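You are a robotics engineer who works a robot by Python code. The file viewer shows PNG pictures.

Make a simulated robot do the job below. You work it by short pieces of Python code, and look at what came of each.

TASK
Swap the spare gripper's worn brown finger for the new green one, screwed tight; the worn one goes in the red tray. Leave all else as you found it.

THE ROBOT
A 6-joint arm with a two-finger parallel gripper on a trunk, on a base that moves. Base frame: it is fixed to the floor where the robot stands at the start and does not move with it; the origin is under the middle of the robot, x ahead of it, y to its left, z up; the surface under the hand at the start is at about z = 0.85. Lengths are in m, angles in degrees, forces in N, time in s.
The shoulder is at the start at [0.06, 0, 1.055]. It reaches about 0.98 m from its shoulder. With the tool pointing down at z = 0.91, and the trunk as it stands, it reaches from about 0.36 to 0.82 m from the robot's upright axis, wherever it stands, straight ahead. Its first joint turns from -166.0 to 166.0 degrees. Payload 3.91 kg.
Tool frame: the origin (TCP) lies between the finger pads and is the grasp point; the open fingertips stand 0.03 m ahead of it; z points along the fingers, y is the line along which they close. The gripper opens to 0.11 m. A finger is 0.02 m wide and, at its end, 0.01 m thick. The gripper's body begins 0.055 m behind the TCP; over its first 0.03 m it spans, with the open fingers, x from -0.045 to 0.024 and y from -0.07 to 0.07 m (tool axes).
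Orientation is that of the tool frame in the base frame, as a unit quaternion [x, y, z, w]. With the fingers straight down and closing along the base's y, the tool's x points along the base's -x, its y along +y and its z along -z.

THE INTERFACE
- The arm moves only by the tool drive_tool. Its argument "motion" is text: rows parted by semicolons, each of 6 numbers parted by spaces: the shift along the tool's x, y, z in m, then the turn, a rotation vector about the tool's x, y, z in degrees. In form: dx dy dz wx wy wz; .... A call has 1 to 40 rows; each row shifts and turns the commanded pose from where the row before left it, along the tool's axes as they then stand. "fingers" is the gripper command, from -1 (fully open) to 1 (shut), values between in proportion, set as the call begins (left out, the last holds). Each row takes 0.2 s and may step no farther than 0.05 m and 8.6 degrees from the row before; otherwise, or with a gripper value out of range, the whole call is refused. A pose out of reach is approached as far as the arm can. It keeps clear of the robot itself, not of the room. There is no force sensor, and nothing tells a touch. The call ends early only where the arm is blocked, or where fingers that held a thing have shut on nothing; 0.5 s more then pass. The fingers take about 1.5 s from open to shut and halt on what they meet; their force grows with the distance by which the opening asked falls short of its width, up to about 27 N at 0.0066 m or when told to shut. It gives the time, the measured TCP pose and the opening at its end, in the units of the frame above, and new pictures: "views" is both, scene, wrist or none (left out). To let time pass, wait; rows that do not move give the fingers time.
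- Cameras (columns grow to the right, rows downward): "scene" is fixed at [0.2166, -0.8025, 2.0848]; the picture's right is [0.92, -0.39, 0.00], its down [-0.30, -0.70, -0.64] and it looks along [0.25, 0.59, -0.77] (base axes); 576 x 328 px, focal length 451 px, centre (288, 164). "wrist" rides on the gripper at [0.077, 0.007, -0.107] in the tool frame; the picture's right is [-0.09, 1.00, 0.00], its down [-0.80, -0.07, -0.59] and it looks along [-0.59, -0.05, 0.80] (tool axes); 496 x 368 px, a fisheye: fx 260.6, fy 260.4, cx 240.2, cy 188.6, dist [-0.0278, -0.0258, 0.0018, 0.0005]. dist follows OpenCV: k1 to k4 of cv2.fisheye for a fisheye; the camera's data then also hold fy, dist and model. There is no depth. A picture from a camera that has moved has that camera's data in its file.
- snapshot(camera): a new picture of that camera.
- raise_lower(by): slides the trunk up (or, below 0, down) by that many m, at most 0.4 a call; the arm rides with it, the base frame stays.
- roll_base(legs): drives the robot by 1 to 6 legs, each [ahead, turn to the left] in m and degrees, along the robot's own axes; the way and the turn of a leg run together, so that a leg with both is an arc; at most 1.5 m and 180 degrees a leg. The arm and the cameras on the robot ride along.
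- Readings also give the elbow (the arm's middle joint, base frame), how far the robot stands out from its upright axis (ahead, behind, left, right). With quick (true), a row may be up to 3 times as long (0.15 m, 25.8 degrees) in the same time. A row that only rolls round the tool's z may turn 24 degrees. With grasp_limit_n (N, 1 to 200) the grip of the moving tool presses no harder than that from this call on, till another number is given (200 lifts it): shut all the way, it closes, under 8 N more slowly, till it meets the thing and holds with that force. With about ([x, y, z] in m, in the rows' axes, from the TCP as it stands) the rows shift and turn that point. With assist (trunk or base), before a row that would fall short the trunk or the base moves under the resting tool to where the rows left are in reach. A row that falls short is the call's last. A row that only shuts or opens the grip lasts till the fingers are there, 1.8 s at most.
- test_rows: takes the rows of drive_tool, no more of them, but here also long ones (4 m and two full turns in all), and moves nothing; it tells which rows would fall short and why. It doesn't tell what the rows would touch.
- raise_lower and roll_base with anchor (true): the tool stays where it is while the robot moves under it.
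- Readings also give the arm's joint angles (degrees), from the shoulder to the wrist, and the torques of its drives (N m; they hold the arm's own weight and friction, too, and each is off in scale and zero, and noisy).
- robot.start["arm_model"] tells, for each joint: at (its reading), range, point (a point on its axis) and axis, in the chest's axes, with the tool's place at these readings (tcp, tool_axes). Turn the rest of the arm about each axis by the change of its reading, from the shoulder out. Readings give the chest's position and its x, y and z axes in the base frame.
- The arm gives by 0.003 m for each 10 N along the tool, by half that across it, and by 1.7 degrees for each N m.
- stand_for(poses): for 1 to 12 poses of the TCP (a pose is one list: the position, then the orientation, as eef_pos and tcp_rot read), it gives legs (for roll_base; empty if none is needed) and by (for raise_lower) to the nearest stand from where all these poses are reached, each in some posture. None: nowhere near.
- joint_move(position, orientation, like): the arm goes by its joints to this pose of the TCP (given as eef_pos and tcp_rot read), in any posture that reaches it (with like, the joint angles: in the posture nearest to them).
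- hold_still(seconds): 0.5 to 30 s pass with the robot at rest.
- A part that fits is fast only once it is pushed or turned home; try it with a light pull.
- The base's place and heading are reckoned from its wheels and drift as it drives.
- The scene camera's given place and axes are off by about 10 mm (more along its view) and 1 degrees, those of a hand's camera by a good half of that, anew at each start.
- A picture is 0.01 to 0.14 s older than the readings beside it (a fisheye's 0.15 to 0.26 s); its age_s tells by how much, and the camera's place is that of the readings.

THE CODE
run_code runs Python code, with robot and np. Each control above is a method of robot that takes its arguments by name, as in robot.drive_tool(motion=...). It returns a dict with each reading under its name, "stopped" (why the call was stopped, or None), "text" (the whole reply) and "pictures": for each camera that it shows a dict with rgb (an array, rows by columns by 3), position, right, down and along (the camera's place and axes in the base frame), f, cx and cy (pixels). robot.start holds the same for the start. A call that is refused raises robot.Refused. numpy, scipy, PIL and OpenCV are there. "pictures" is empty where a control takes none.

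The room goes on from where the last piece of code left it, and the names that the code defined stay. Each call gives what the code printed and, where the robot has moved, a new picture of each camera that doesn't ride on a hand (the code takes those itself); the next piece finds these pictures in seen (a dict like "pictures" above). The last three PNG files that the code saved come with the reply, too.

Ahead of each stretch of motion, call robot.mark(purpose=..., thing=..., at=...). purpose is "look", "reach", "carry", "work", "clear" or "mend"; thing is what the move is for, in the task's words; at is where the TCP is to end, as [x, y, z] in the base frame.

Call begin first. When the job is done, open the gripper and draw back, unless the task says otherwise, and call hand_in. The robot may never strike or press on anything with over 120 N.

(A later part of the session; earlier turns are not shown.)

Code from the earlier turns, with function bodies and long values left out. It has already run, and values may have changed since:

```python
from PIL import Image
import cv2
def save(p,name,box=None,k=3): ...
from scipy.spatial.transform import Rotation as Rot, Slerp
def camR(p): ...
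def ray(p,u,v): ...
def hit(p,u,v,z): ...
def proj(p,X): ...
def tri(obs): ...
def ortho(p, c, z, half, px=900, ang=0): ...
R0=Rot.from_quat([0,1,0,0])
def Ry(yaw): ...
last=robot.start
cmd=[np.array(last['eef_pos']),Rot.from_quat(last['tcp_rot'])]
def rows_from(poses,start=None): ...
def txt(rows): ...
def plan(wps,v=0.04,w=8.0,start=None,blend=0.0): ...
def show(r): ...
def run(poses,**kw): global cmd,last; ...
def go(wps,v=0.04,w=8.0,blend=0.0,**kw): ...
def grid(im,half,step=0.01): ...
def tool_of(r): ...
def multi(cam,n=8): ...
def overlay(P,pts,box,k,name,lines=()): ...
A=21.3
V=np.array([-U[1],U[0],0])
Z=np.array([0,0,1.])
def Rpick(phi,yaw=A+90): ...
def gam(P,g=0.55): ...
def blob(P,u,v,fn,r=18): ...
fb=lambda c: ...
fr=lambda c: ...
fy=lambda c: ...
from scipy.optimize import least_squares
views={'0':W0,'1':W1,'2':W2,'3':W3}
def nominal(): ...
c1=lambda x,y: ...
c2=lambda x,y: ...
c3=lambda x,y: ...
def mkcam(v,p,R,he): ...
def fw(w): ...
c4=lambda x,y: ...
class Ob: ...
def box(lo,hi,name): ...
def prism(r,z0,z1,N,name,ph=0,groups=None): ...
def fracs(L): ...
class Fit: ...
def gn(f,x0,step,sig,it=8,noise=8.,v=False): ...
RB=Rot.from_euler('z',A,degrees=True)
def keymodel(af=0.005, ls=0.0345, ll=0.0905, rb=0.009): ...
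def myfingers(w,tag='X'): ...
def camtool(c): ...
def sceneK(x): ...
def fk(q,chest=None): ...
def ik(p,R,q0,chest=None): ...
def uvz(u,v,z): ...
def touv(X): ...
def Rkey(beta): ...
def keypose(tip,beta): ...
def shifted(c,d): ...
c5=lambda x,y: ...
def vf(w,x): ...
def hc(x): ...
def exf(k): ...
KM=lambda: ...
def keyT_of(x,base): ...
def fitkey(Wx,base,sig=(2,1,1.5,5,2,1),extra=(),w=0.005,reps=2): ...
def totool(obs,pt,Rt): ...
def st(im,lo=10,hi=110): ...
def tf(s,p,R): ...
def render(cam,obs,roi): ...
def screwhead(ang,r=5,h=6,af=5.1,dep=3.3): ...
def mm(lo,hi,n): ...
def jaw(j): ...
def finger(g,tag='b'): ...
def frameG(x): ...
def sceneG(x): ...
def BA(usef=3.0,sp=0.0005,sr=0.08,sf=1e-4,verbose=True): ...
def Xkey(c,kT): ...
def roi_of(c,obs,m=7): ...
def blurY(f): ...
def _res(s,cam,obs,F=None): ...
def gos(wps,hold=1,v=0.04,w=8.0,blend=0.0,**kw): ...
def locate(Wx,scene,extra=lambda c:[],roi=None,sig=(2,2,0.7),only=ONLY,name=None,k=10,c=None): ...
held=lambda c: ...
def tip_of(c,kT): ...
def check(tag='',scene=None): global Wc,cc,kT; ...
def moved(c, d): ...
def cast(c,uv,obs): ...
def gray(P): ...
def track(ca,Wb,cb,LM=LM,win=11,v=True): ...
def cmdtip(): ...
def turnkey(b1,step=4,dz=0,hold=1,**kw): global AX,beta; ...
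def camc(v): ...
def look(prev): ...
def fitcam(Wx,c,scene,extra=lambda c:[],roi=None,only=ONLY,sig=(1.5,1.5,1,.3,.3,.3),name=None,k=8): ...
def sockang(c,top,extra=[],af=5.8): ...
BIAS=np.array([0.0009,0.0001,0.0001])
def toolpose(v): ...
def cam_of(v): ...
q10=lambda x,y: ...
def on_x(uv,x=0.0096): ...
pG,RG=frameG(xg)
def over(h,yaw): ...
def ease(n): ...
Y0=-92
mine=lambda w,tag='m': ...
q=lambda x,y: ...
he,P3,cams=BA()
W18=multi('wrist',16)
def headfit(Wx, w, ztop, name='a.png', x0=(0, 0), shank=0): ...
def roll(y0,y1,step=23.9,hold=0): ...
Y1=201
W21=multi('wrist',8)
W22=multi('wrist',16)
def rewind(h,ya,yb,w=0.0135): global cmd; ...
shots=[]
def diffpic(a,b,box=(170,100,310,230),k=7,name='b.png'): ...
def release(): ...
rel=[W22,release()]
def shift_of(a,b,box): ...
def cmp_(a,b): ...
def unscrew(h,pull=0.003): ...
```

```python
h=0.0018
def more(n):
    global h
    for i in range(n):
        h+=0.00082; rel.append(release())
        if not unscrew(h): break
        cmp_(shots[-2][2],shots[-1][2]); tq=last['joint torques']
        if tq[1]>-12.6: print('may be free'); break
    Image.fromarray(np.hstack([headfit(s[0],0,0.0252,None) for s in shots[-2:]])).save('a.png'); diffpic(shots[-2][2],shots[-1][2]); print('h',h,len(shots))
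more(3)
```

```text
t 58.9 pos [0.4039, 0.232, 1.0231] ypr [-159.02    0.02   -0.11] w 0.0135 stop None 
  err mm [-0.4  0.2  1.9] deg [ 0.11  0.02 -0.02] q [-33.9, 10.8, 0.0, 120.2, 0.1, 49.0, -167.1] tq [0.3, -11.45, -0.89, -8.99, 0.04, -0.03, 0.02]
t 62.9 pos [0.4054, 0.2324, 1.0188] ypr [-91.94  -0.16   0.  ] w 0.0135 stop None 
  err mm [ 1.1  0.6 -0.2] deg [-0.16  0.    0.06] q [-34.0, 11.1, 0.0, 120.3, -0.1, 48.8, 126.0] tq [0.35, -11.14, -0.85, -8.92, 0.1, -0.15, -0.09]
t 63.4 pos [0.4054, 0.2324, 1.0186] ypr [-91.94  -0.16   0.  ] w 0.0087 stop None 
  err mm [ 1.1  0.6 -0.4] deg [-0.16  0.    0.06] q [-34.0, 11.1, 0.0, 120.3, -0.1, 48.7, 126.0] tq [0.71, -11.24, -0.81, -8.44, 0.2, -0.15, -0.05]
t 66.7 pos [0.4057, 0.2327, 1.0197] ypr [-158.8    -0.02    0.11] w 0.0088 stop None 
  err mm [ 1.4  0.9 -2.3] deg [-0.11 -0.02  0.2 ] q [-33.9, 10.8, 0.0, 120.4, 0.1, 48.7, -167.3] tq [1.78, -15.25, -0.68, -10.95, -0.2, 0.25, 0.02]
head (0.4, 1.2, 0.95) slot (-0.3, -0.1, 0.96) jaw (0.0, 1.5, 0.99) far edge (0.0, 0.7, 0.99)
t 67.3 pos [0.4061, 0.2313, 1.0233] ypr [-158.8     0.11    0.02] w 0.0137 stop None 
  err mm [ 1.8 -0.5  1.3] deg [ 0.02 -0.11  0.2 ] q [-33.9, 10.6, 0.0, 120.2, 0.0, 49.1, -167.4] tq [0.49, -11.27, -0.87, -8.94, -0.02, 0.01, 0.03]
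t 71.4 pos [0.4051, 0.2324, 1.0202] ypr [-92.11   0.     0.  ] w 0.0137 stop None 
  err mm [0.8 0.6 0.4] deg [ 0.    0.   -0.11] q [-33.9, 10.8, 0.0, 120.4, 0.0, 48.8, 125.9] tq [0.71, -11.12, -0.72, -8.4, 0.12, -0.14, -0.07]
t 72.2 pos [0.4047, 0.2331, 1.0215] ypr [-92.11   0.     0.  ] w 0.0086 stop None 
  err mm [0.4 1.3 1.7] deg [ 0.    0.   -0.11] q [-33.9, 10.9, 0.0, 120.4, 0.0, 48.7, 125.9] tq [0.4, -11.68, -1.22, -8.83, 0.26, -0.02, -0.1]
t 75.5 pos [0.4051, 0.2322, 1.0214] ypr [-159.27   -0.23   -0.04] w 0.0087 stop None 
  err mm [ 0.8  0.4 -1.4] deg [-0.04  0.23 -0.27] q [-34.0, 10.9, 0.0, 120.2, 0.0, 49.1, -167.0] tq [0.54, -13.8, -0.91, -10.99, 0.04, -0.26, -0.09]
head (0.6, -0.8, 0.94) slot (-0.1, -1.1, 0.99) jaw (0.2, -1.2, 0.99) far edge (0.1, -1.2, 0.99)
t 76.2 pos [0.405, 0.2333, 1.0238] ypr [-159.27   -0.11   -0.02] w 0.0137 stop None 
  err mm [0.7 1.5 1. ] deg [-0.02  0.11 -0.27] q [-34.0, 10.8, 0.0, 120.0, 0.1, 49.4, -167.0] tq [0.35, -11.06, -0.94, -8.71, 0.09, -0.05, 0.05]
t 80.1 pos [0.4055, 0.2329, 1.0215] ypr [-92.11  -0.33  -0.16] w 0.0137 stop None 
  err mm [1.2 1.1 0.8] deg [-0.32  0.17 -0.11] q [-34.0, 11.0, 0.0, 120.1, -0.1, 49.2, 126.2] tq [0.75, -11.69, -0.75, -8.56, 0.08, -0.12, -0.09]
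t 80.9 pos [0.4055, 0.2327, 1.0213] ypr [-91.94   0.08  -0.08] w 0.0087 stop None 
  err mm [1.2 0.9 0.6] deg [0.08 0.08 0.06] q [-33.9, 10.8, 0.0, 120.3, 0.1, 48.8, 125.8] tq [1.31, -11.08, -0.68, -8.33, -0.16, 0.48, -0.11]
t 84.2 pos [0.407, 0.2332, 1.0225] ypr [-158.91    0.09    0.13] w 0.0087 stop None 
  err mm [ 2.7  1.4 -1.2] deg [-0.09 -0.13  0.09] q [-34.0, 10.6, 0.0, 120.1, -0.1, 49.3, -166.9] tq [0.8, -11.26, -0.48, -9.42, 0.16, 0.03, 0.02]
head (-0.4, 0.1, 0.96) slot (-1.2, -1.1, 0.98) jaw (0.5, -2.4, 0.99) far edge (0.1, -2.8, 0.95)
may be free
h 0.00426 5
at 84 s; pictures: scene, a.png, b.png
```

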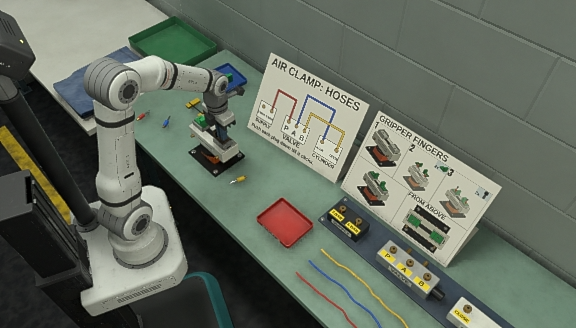

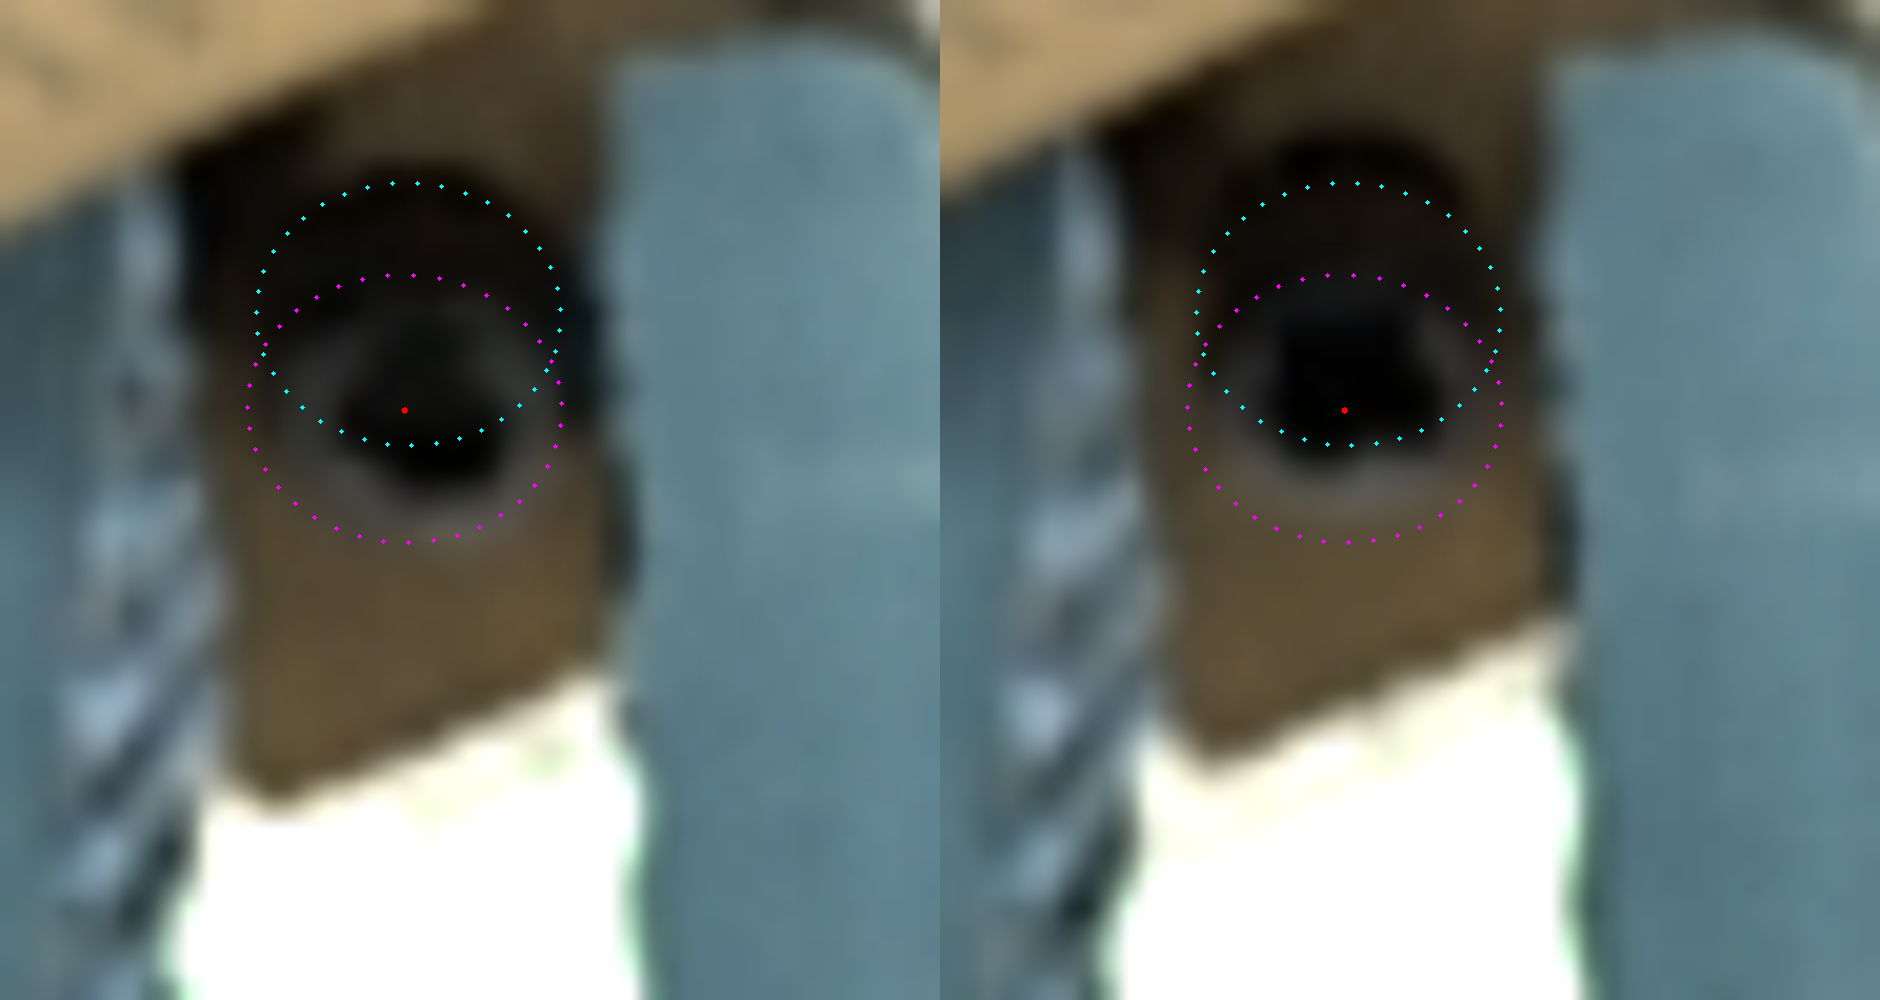

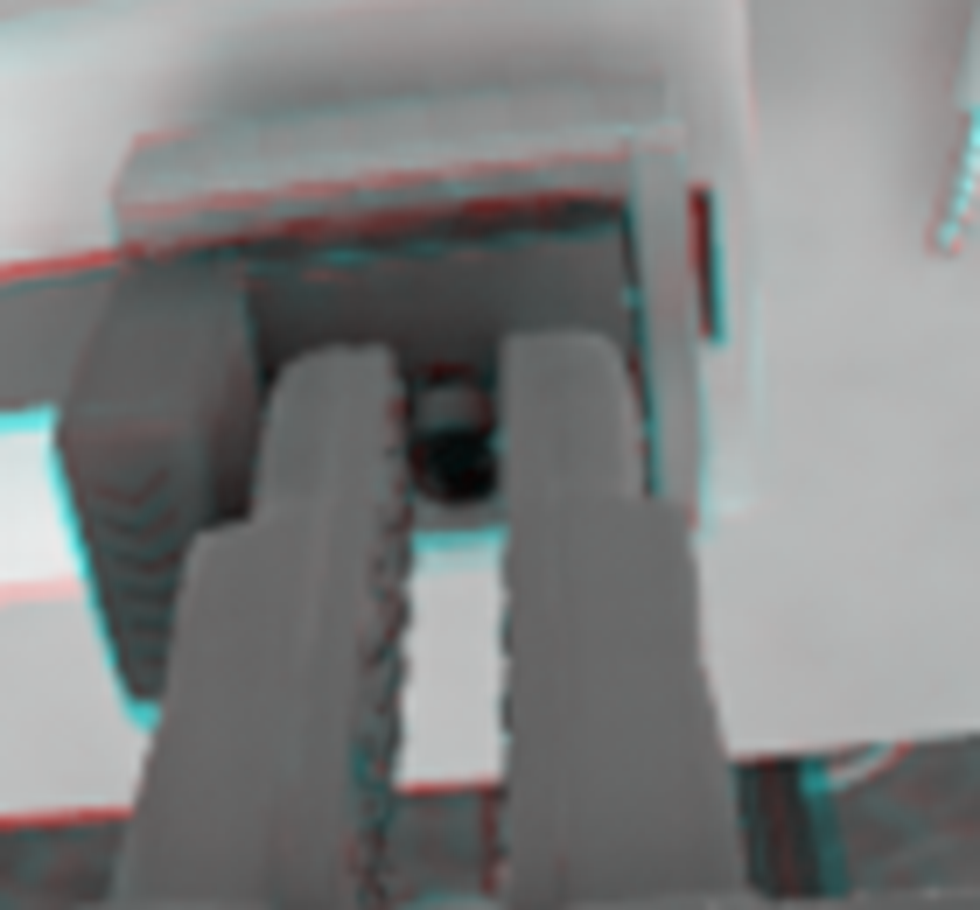

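```python
Wfree=shots[-1][2]
robot.mark(purpose='clear',thing='screw of the worn brown finger',at=over(0.032,Y1)[0].tolist())
run([over(0.0058,Y1)])
run([over(0.0058,Y1)],fingers=fw(0.0135)); W23=multi('wrist',12)
cmp_(rel[-1],W23)
Image.fromarray(np.hstack([headfit(r,0,0.0252,None) for r in (rel[-1],W23)])).save('a.png'); diffpic(W22,W23)
tc=[hit(cams['0'],x/2.5,y/2.5,0.868) for x,y in((712,88),(782,247),(586,333),(499,188))]; print(np.array(tc),np.mean(tc,0))
```

```text
t 84.8 pos [0.4053, 0.2321, 1.0222] ypr [-159.27    0.09    0.13] w 0.0087 stop None 
  err mm [1.  0.3 0. ] deg [-0.09 -0.13 -0.27] q [-34.0, 10.6, 0.0, 120.3, -0.1, 49.1, -166.8] tq [0.66, -11.72, -0.99, -8.63, 0.1, -0.01, -0.09]
t 85.5 pos [0.4054, 0.2321, 1.0219] ypr [-159.27    0.09    0.13] w 0.0138 stop None 
  err mm [ 1.1  0.3 -0.3] deg [-0.09 -0.13 -0.27] q [-34.0, 10.7, 0.0, 120.3, -0.1, 49.0, -166.8] tq [0.59, -11.42, -0.83, -8.99, 0.08, -0.01, -0.06]
head (0.5, 1.7, 0.92) slot (-0.4, 0.7, 0.95) jaw (-0.9, 0.1, 0.99) far edge (2.0, 0.1, 0.99)
[[ 0.4182 -0.0325  0.868 ]
 [ 0.524   0.0087  0.868 ]
 [ 0.5767 -0.1233  0.868 ]
 [ 0.4712 -0.1661  0.868 ]] [ 0.4975 -0.0783  0.868 ]
at 86 s; pictures: scene, a.png, b.png
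```

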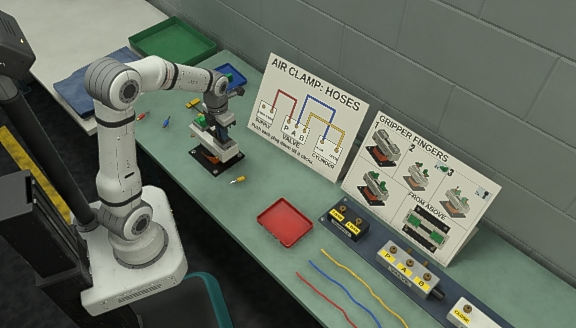

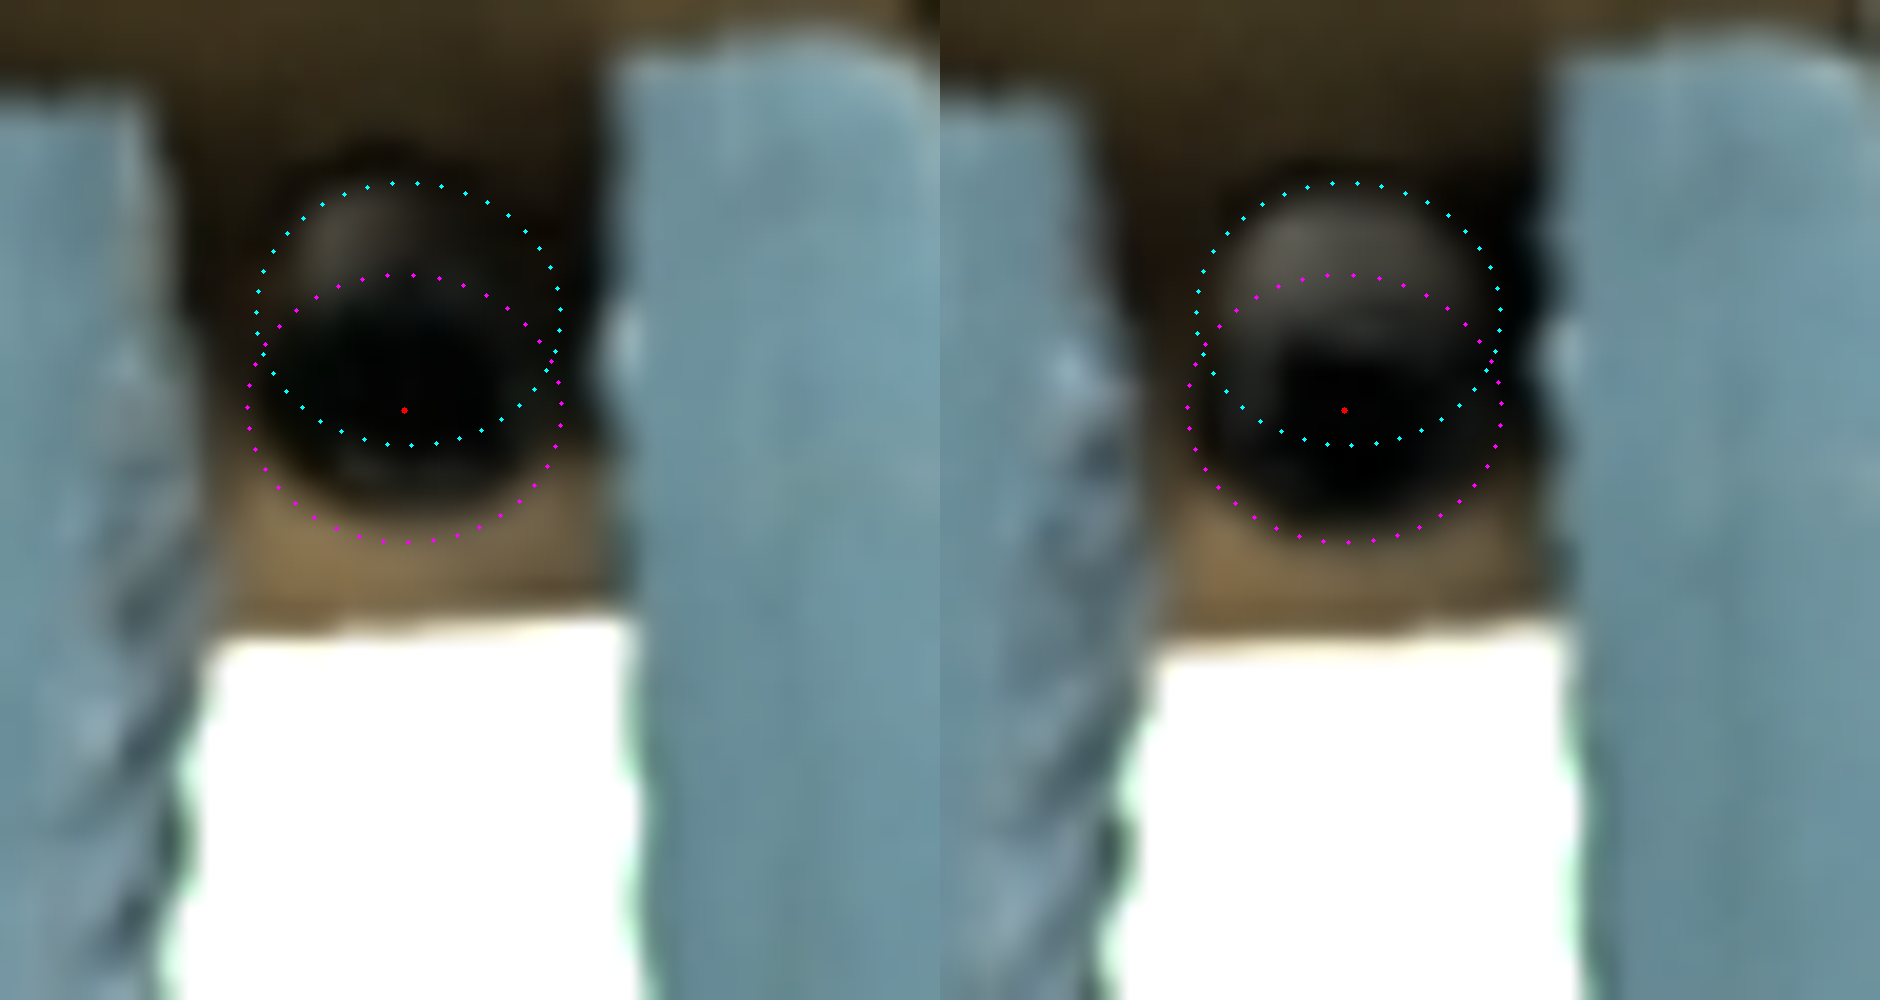

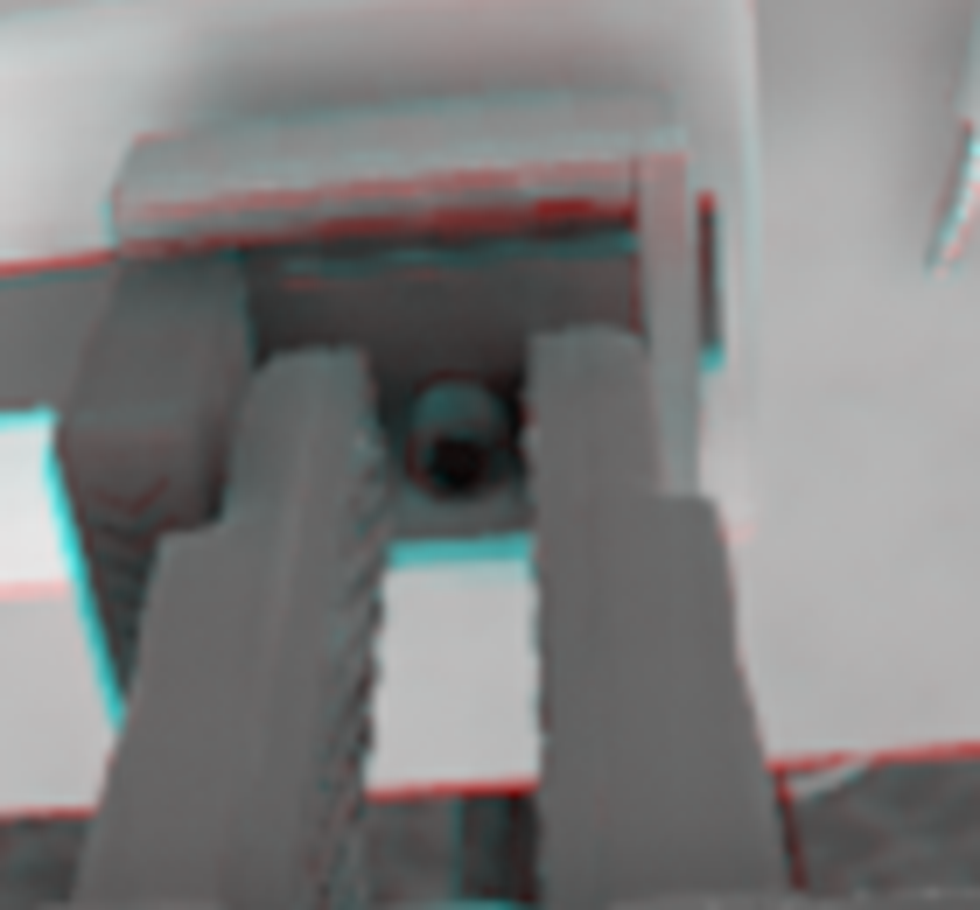

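```python
def overv(h,dv,yaw): return over(h,yaw)[0]+V*dv,Ry(yaw)
YB=A+180-0.2
robot.mark(purpose='reach',thing='worn brown finger',at=overv(0.0135,0.025,YB)[0].tolist())
run([overv(0.018,0,YB),overv(0.033,0,YB),overv(0.037,0.012,YB)])
run([overv(0.036,0.025,YB),overv(0.031,0.025,YB),overv(0.024,0.025,YB),overv(0.016,0.025,YB),overv(0.0135,0.025,YB),overv(0.0135,0.025,YB)],fingers=fw(0.019))
W24=multi('wrist',12); save(gam(W24),'a.png',(170,100,330,230),7)
```

```text
t 86.6 pos [0.4003, 0.2438, 1.0542] ypr [-159.27    0.09    0.13] w 0.0138 stop None 
  err mm [0.4 0.9 0.8] deg [-0.09 -0.13 -0.37] q [-35.7, 8.5, 0.0, 117.3, -0.1, 54.1, -165.1] tq [0.87, -10.64, -0.59, -9.12, 0.17, -0.1, -0.11]
t 87.9 pos [0.3964, 0.256, 1.0308] ypr [-158.91    0.25   -0.07] w 0.0191 stop None 
  err mm [1.2 0.9 0.9] deg [ 0.15 -0.2  -0.01] q [-37.3, 10.8, 0.0, 118.6, -0.1, 50.5, -163.7] tq [0.98, -11.65, -0.85, -8.73, 0.06, -0.12, -0.08]
at 88 s; pictures: scene, a.png
```

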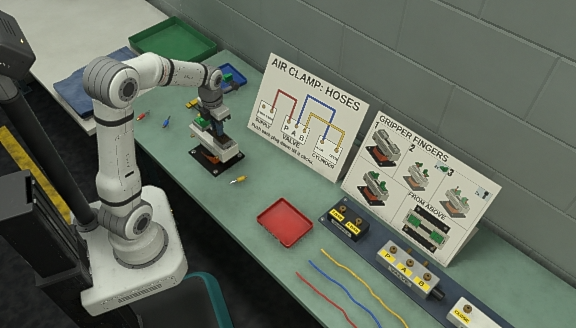

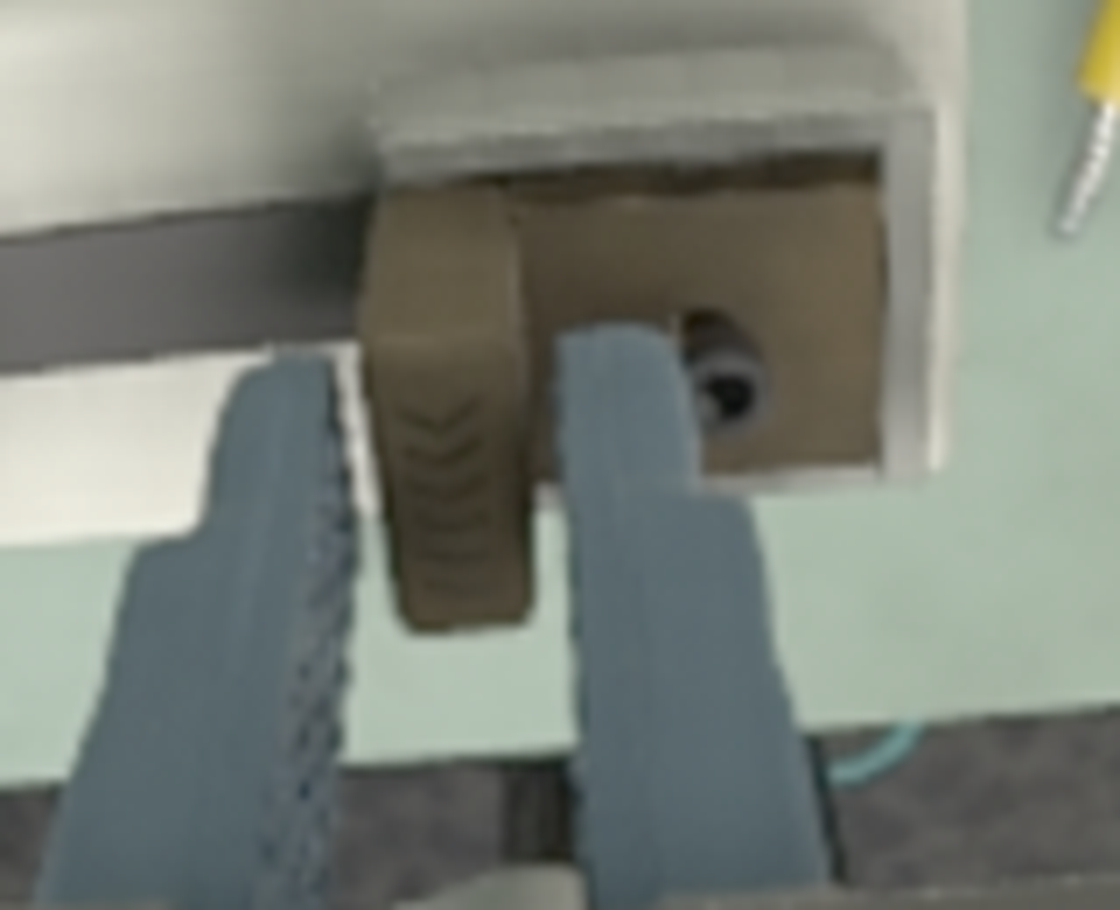

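```python
run([tuple(cmd)],fingers=1); W25=multi('wrist',12)
robot.mark(purpose='carry',thing='worn brown finger',at=[0.505,-0.06,0.907])
run([overv(0.0135+d,0.025,YB) for d in(0.002,0.005,0.008,0.011,0.011)])
W26=multi('wrist',12); save(gam(W26),'a.png',(170,90,330,230),7); diffpic(W25,W26,(170,90,330,230))
```

```text
t 88.5 pos [0.3966, 0.256, 1.0307] ypr [-158.91    0.11    0.02] w 0.0133 stop None 
  err mm [1.4 0.9 0.8] deg [ 0.02 -0.11 -0.01] q [-37.3, 10.8, 0.0, 118.6, -0.1, 50.5, -163.7] tq [0.47, -11.05, -0.62, -9.18, 0.05, -0.05, -0.05]
t 89.6 pos [0.3969, 0.2564, 1.0412] ypr [-158.91    0.25   -0.07] w 0.0132 stop None 
  err mm [1.7 1.3 0.3] deg [ 0.15 -0.2  -0.01] q [-37.3, 9.9, 0.0, 117.7, -0.1, 52.2, -163.7] tq [0.78, -11.46, -0.45, -9.53, 0.08, 0.04, -0.04]
at 90 s; pictures: scene, a.png, b.png
```

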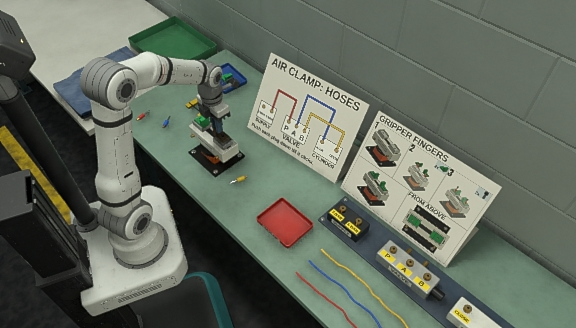

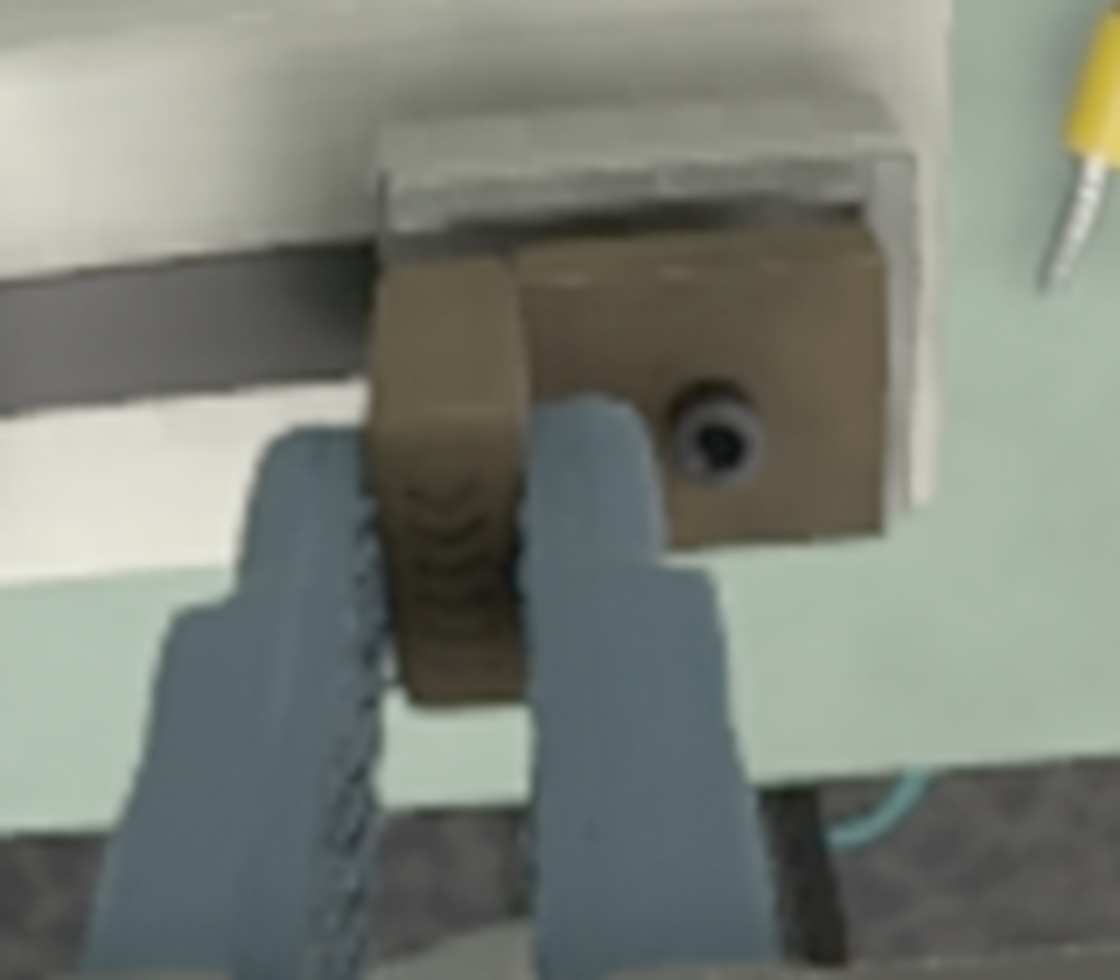

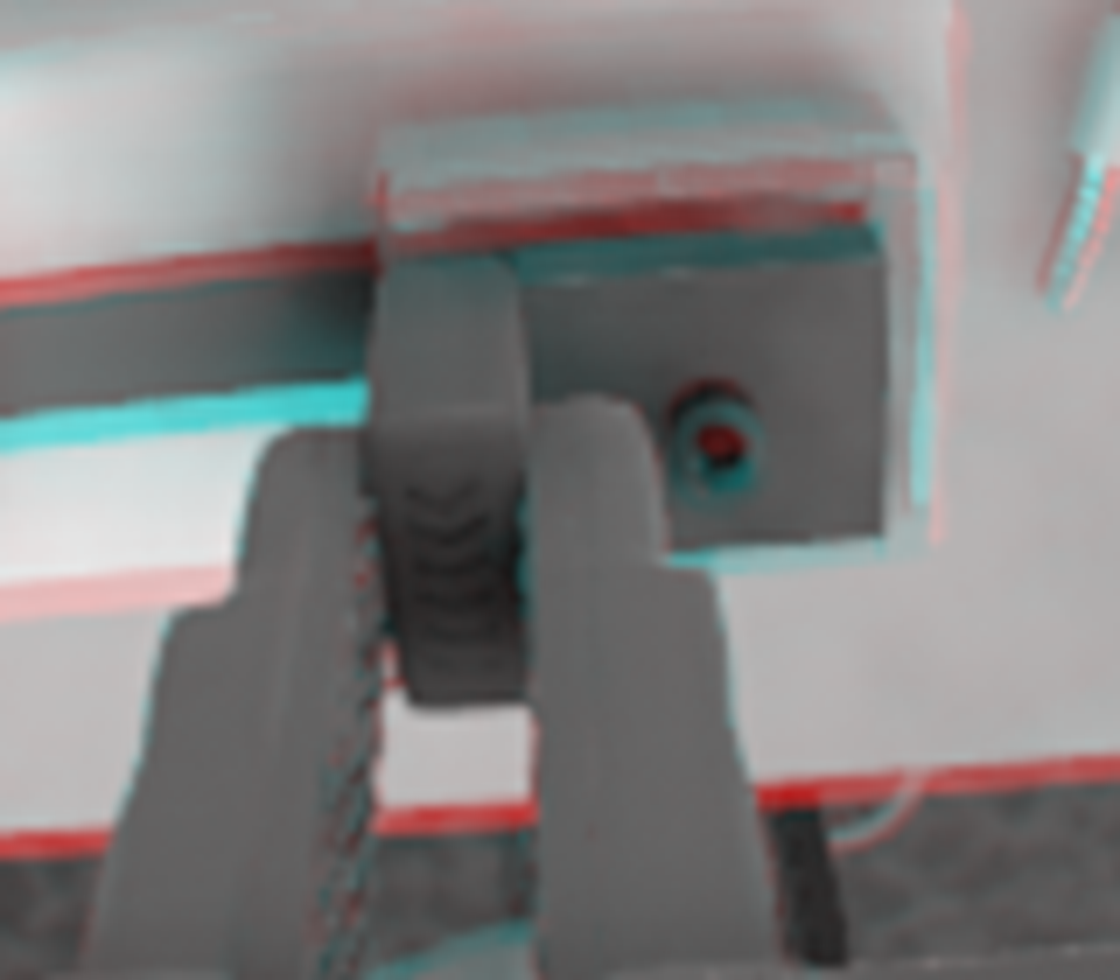

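```python
YT=150; PT=np.array([0.503,-0.069,0.907])
ps=plan([overv(0.055,0.025,YB),(uvz(0.455,0.0,1.07),Ry(185)),(PT+Z*0.085+V*0.02,Ry(YT+3)),(PT+Z*0.016,Ry(YT))],v=0.04,w=8,blend=0.6)
print(robot.test_rows(motion=txt(rows_from(ps)))['text'])
run(ps+[ps[-1]])
W27=multi('wrist',12); save(W27,'a.png',None,3)
```

```text
every row is in reach
t 92.6 pos [0.5045, -0.0692, 0.924] ypr [150.2   -0.11   0.03] w 0.0132 stop None 
  err mm [ 1.5 -0.2  1. ] deg [0.03 0.11 0.2 ] q [8.7, 24.4, 0.0, 119.3, 0.0, 36.4, -158.9] tq [-0.02, -15.12, -0.83, -7.68, 0.04, -0.06, 0.02]
at 93 s; pictures: scene, a.png
```

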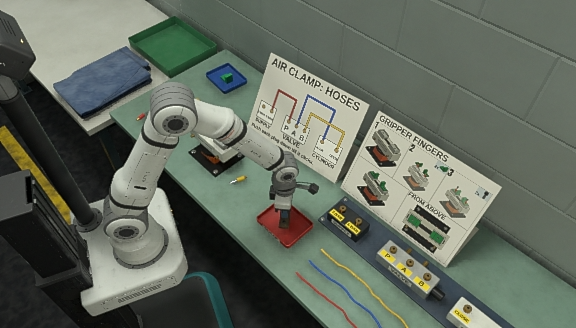

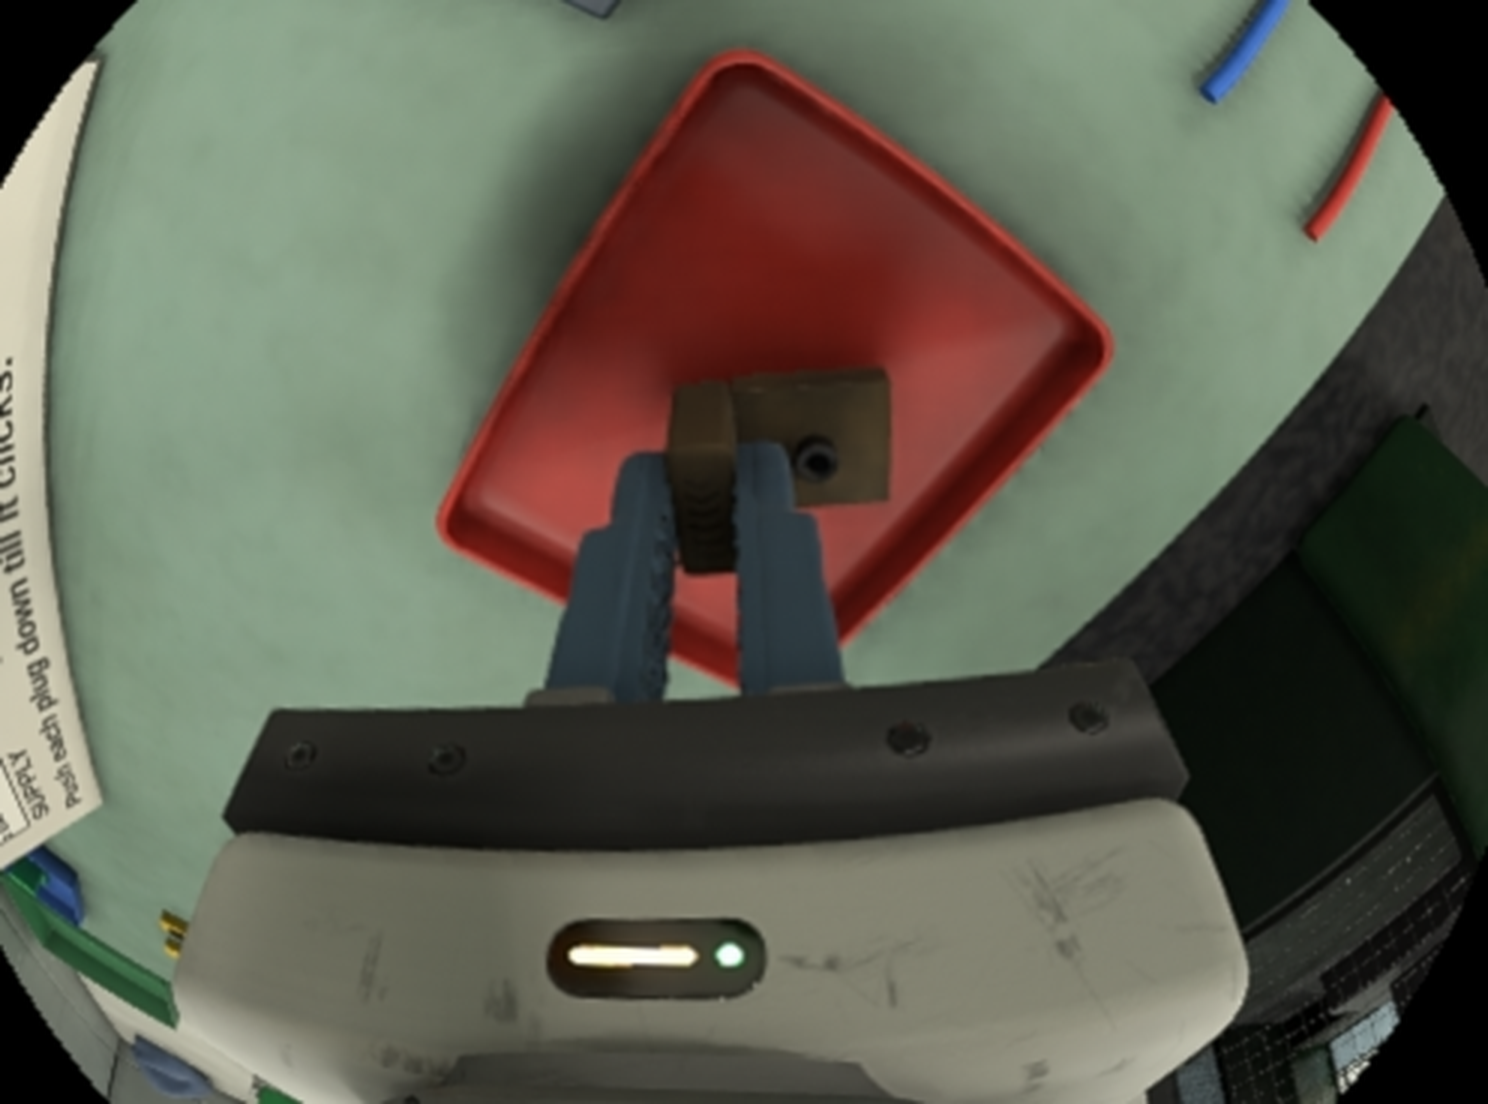

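```python
run([(PT+Z*z,Ry(YT)) for z in(0.011,0.006,0.003,0.0005,0.0005)])
W28=multi('wrist',12); diffpic(W25,W28,(200,110,320,200),10); print(shift_of(W27,W28,(265,147,280,162)),shift_of(W26,W25,(265,147,280,162)),shift_of(W27,W28,(285,118,302,172)))
```

```text
t 93.7 pos [0.5039, -0.0677, 0.9096] ypr [150.2   -0.11   0.03] w 0.0132 stop None 
  err mm [0.9 1.3 2.1] deg [0.03 0.11 0.2 ] q [8.8, 26.0, 0.0, 119.7, 0.0, 34.3, -159.0] tq [0.15, -15.24, -0.89, -7.26, 0.04, -0.07, -0.01]
(0.6, 3.0, 0.87) (1.1, 3.8, 0.93) (0.3, 0.0, 0.91)
at 94 s; pictures: scene, b.png
```

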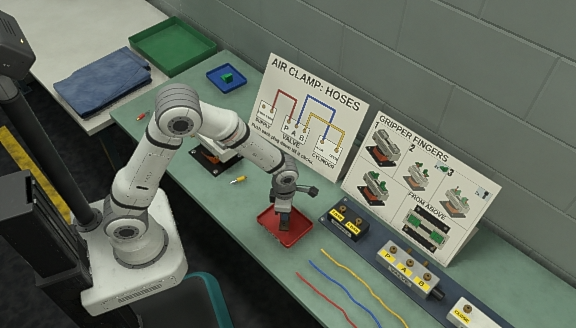

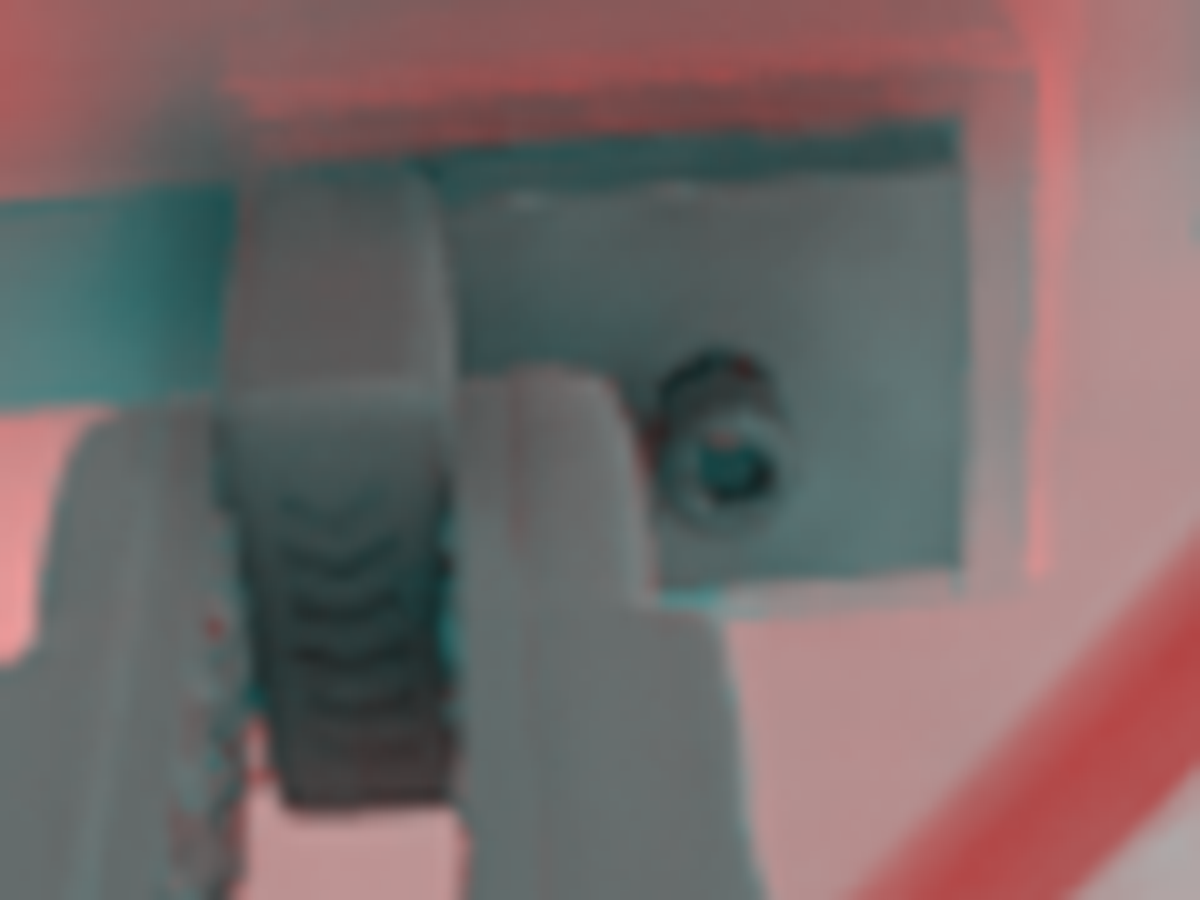

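```python
run([(PT-Z*0.0008,Ry(YT)),(PT-Z*0.0018,Ry(YT))]); W29=multi('wrist',8); print(shift_of(W27,W29,(265,147,280,162)))
robot.mark(purpose='clear',thing='worn brown finger',at=(PT+Z*0.04).tolist())
run([tuple(cmd)],fingers=fw(0.0185)); W30=multi('wrist',12); diffpic(W29,W30,(200,110,320,200),8,name='c.png')
# green finger from the earlier pictures
def sceneN(x):
    b=mm([-x[4],x[5],-x[9]],[x[4],x[7],0],'ga'); b.hole=prism(x[10]*1e-3,-0.0099,0.001,16,'gh',0,1)
    return [o.tf(uvz(*np.array(x[:3])*1e-3),RB*Rot.from_euler('z',x[3],degrees=True)) for o in (b,mm([-x[4],x[6],0],[x[4],x[7],x[8]],'gu'))]
g=touv(P3['ghole'])*1e3; print(g)
pts={'1':[([16,-17.5,0],(355+595/12,160+378/12)),([-16,-17.5,0],(355+540/12,160+527/12)),([-16,32,27],(355+378/12,160+632/12)),([16,32,27],(355+430/12,160+485/12)),([-16,18.5,27],(355+440/12,160+632/12))],
'3':[([16,-17.5,0],(340/3,548/3)),([-16,-17.5,0],(302/3,541/3)),([-16,32,27],(231/3,481/3)),([16,32,27],(274/3,486/3)),([16,18.5,27],(283/3,513/3)),([-16,18.5,27],(238/3,506/3))],
'4':[([16,-17.5,0],(366/3,533/3)),([-16,32,27],(262/3,456/3)),([16,32,27],(292/3,467/3)),([16,18.5,27],(301/3,498/3)),([-16,18.5,27],(271/3,484/3))]}
def f(x):
    r=[]
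    for k,L in pts.items():
        for X,uv in L: r+=list(proj(cams[k],uvz(*x[:3]*1e-3)+(RB*Rot.from_euler('z',x[3],degrees=True)).apply(np.array(X)*1e-3))-uv)
    return r
s=least_squares(f,np.r_[g,180]); print(s.x,np.round(s.fun,1))
xn=np.r_[s.x,16,-17.5,18.5,32,27,10,3.3]
ims=[]
for k in '134':
    F=Fit(views[k],cams[k],sceneN(xn)); F.res(cams[k],sceneN(xn)); im=F.pic(12); ims.append(cv2.resize(im,(int(im.shape[1]*600/im.shape[0]),600)))
Image.fromarray(np.hstack(ims)).save('a.png')
```

```text
t 94.4 pos [0.5026, -0.0685, 0.906] ypr [150.2   -0.11   0.03] w 0.0132 stop None 
  err mm [-0.4  0.5  0.8] deg [0.03 0.11 0.2 ] q [8.9, 26.3, 0.0, 119.8, 0.1, 34.0, -159.1] tq [0.09, -15.13, -0.72, -7.53, 0.04, 0.03, -0.01]
(1.1, 4.9, 0.88)
t 95.2 pos [0.5029, -0.0681, 0.9057] ypr [150.2   -0.11   0.03] w 0.0188 stop None 
  err mm [-0.1  0.9  0.5] deg [0.03 0.11 0.2 ] q [8.8, 26.3, 0.0, 119.7, 0.0, 34.0, -159.0] tq [0.38, -15.2, -0.8, -7.47, 0.1, -0.04, -0.07]
[753.2007 435.6929 865.7307]
[756.0946 438.8212 862.0958 176.5176] [-0.5  0.3 -0.1 -0.5  0.1  0.7  0.2  0.8  0.1  0.1  1.4 -0.5 -1.2 -0.8
 -0.7 -0.   0.   0.1  0.3  0.2  0.2  0.3  2.   0.  -1.   0.1  0.2  1.
  0.5 -0.1 -0.9 -0.6]
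at 95 s; pictures: scene, c.png, a.png
```

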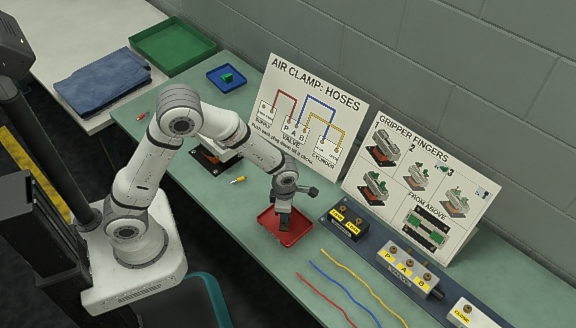

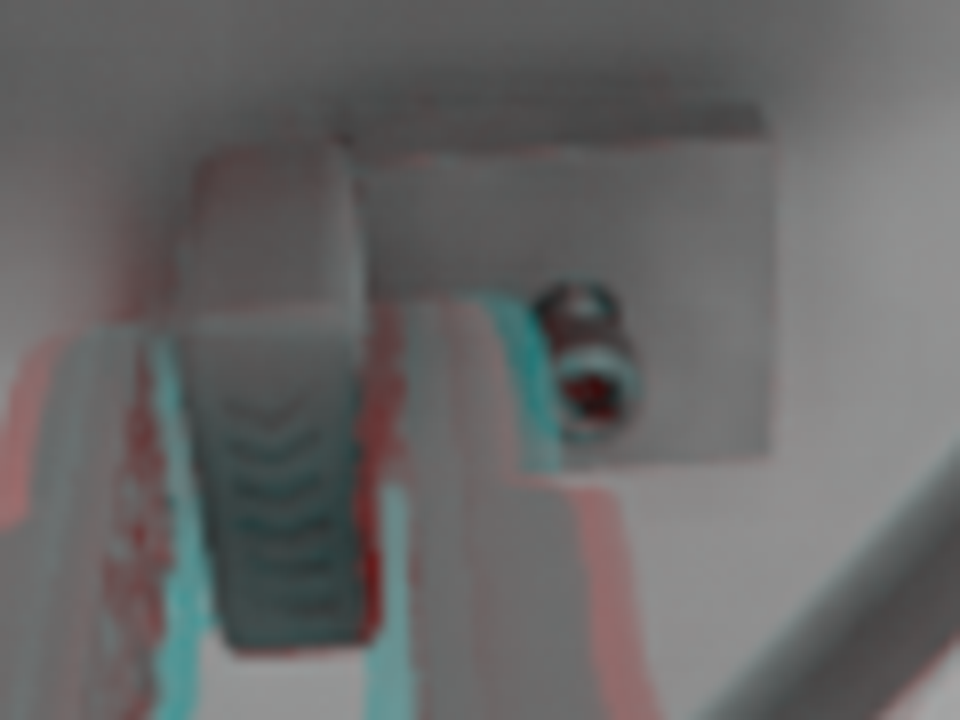

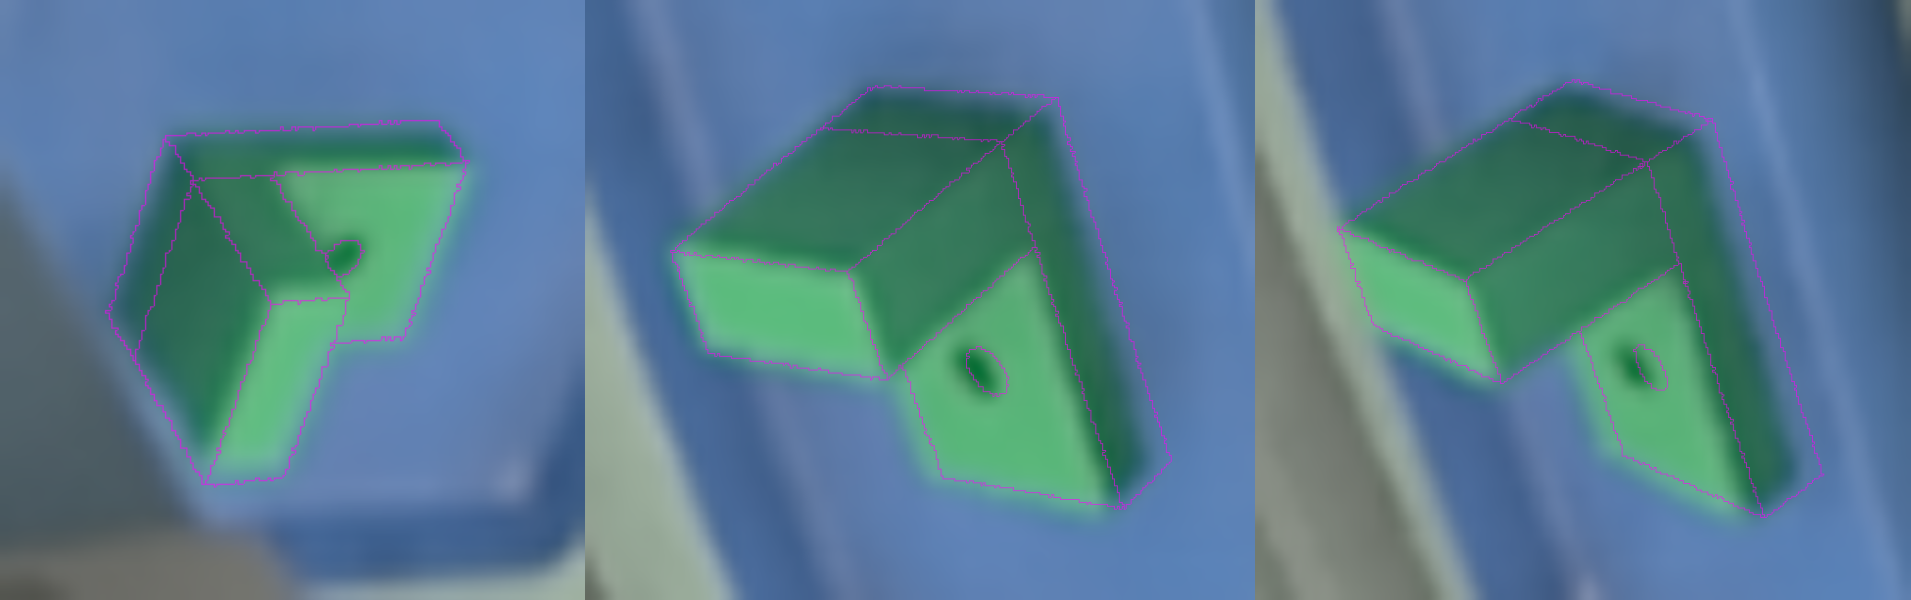

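```python
xn[8]=26; xn[9]=8
def gripN(th):
    Rt=Rot.from_euler('y',th,degrees=True)*R0
    return np.array([-0.004,0.0252,0.010])-Rt.apply([0,0,0.03]),Rt
def comp(a,b): return a[0]+a[1].apply(b[0]),a[1]*b[1]
def inv(a): return -a[1].inv().apply(a[0]),a[1].inv()
def frameN(x): return uvz(*np.array(x[:3])*1e-3),RB*Rot.from_euler('z',x[3],degrees=True)
for th in(20,25,30,35,40):
    a=comp(frameN(xn),gripN(th)); b=comp((pG,RG),gripN(th))
    qa,e=ik(*a,np.array([-60,70,0,40,-30,50,-120.])); qb,e2=ik(*b,np.array([-30,30,0,90,0,90,10.])); qc,e3=ik(a[0]+Z*0.05,a[1],qa)
    print(th,a[1].apply([0,0,1]),qa.round(0),round(e,4),qc.round(0),qb.round(0))
```

```text
20 [ 0.3256  0.1047 -0.9397] [ -57.   73.    0.   30.  -14.   62. -136.] 0.0 [ -57.   71.    0.   25.  -13.   68. -138.] [-35.  22.   0. 106.   5.  72.  11.]
25 [ 0.4023  0.1293 -0.9063] [ -57.   68.    0.   40.  -20.   53. -131.] 0.0 [ -57.   66.    0.   38.  -19.   58. -133.] [-34.  24.   0. 103.   6.  77.  11.]
30 [ 0.476  0.153 -0.866] [ -58.   66.    0.   48.  -27.   46. -124.] 0.0 [ -58.   62.    0.   46.  -25.   50. -127.] [-34.  27.   0. 100.   6.  82.  10.]
35 [ 0.5461  0.1755 -0.8192] [ -59.   64.    0.   54.  -36.   41. -116.] 0.0 [ -59.   60.    0.   53.  -33.   44. -119.] [-34.  30.   0.  97.   7.  87.  10.]
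40 [ 0.612   0.1967 -0.766 ] [ -60.   62.    0.   58.  -46.   37. -105.] 0.0 [ -60.   59.    0.   58.  -42.   40. -110.] [-33.  33.   0.  95.   8.  92.  10.]
at 95 s; pictures: none, as the robot has not moved
```

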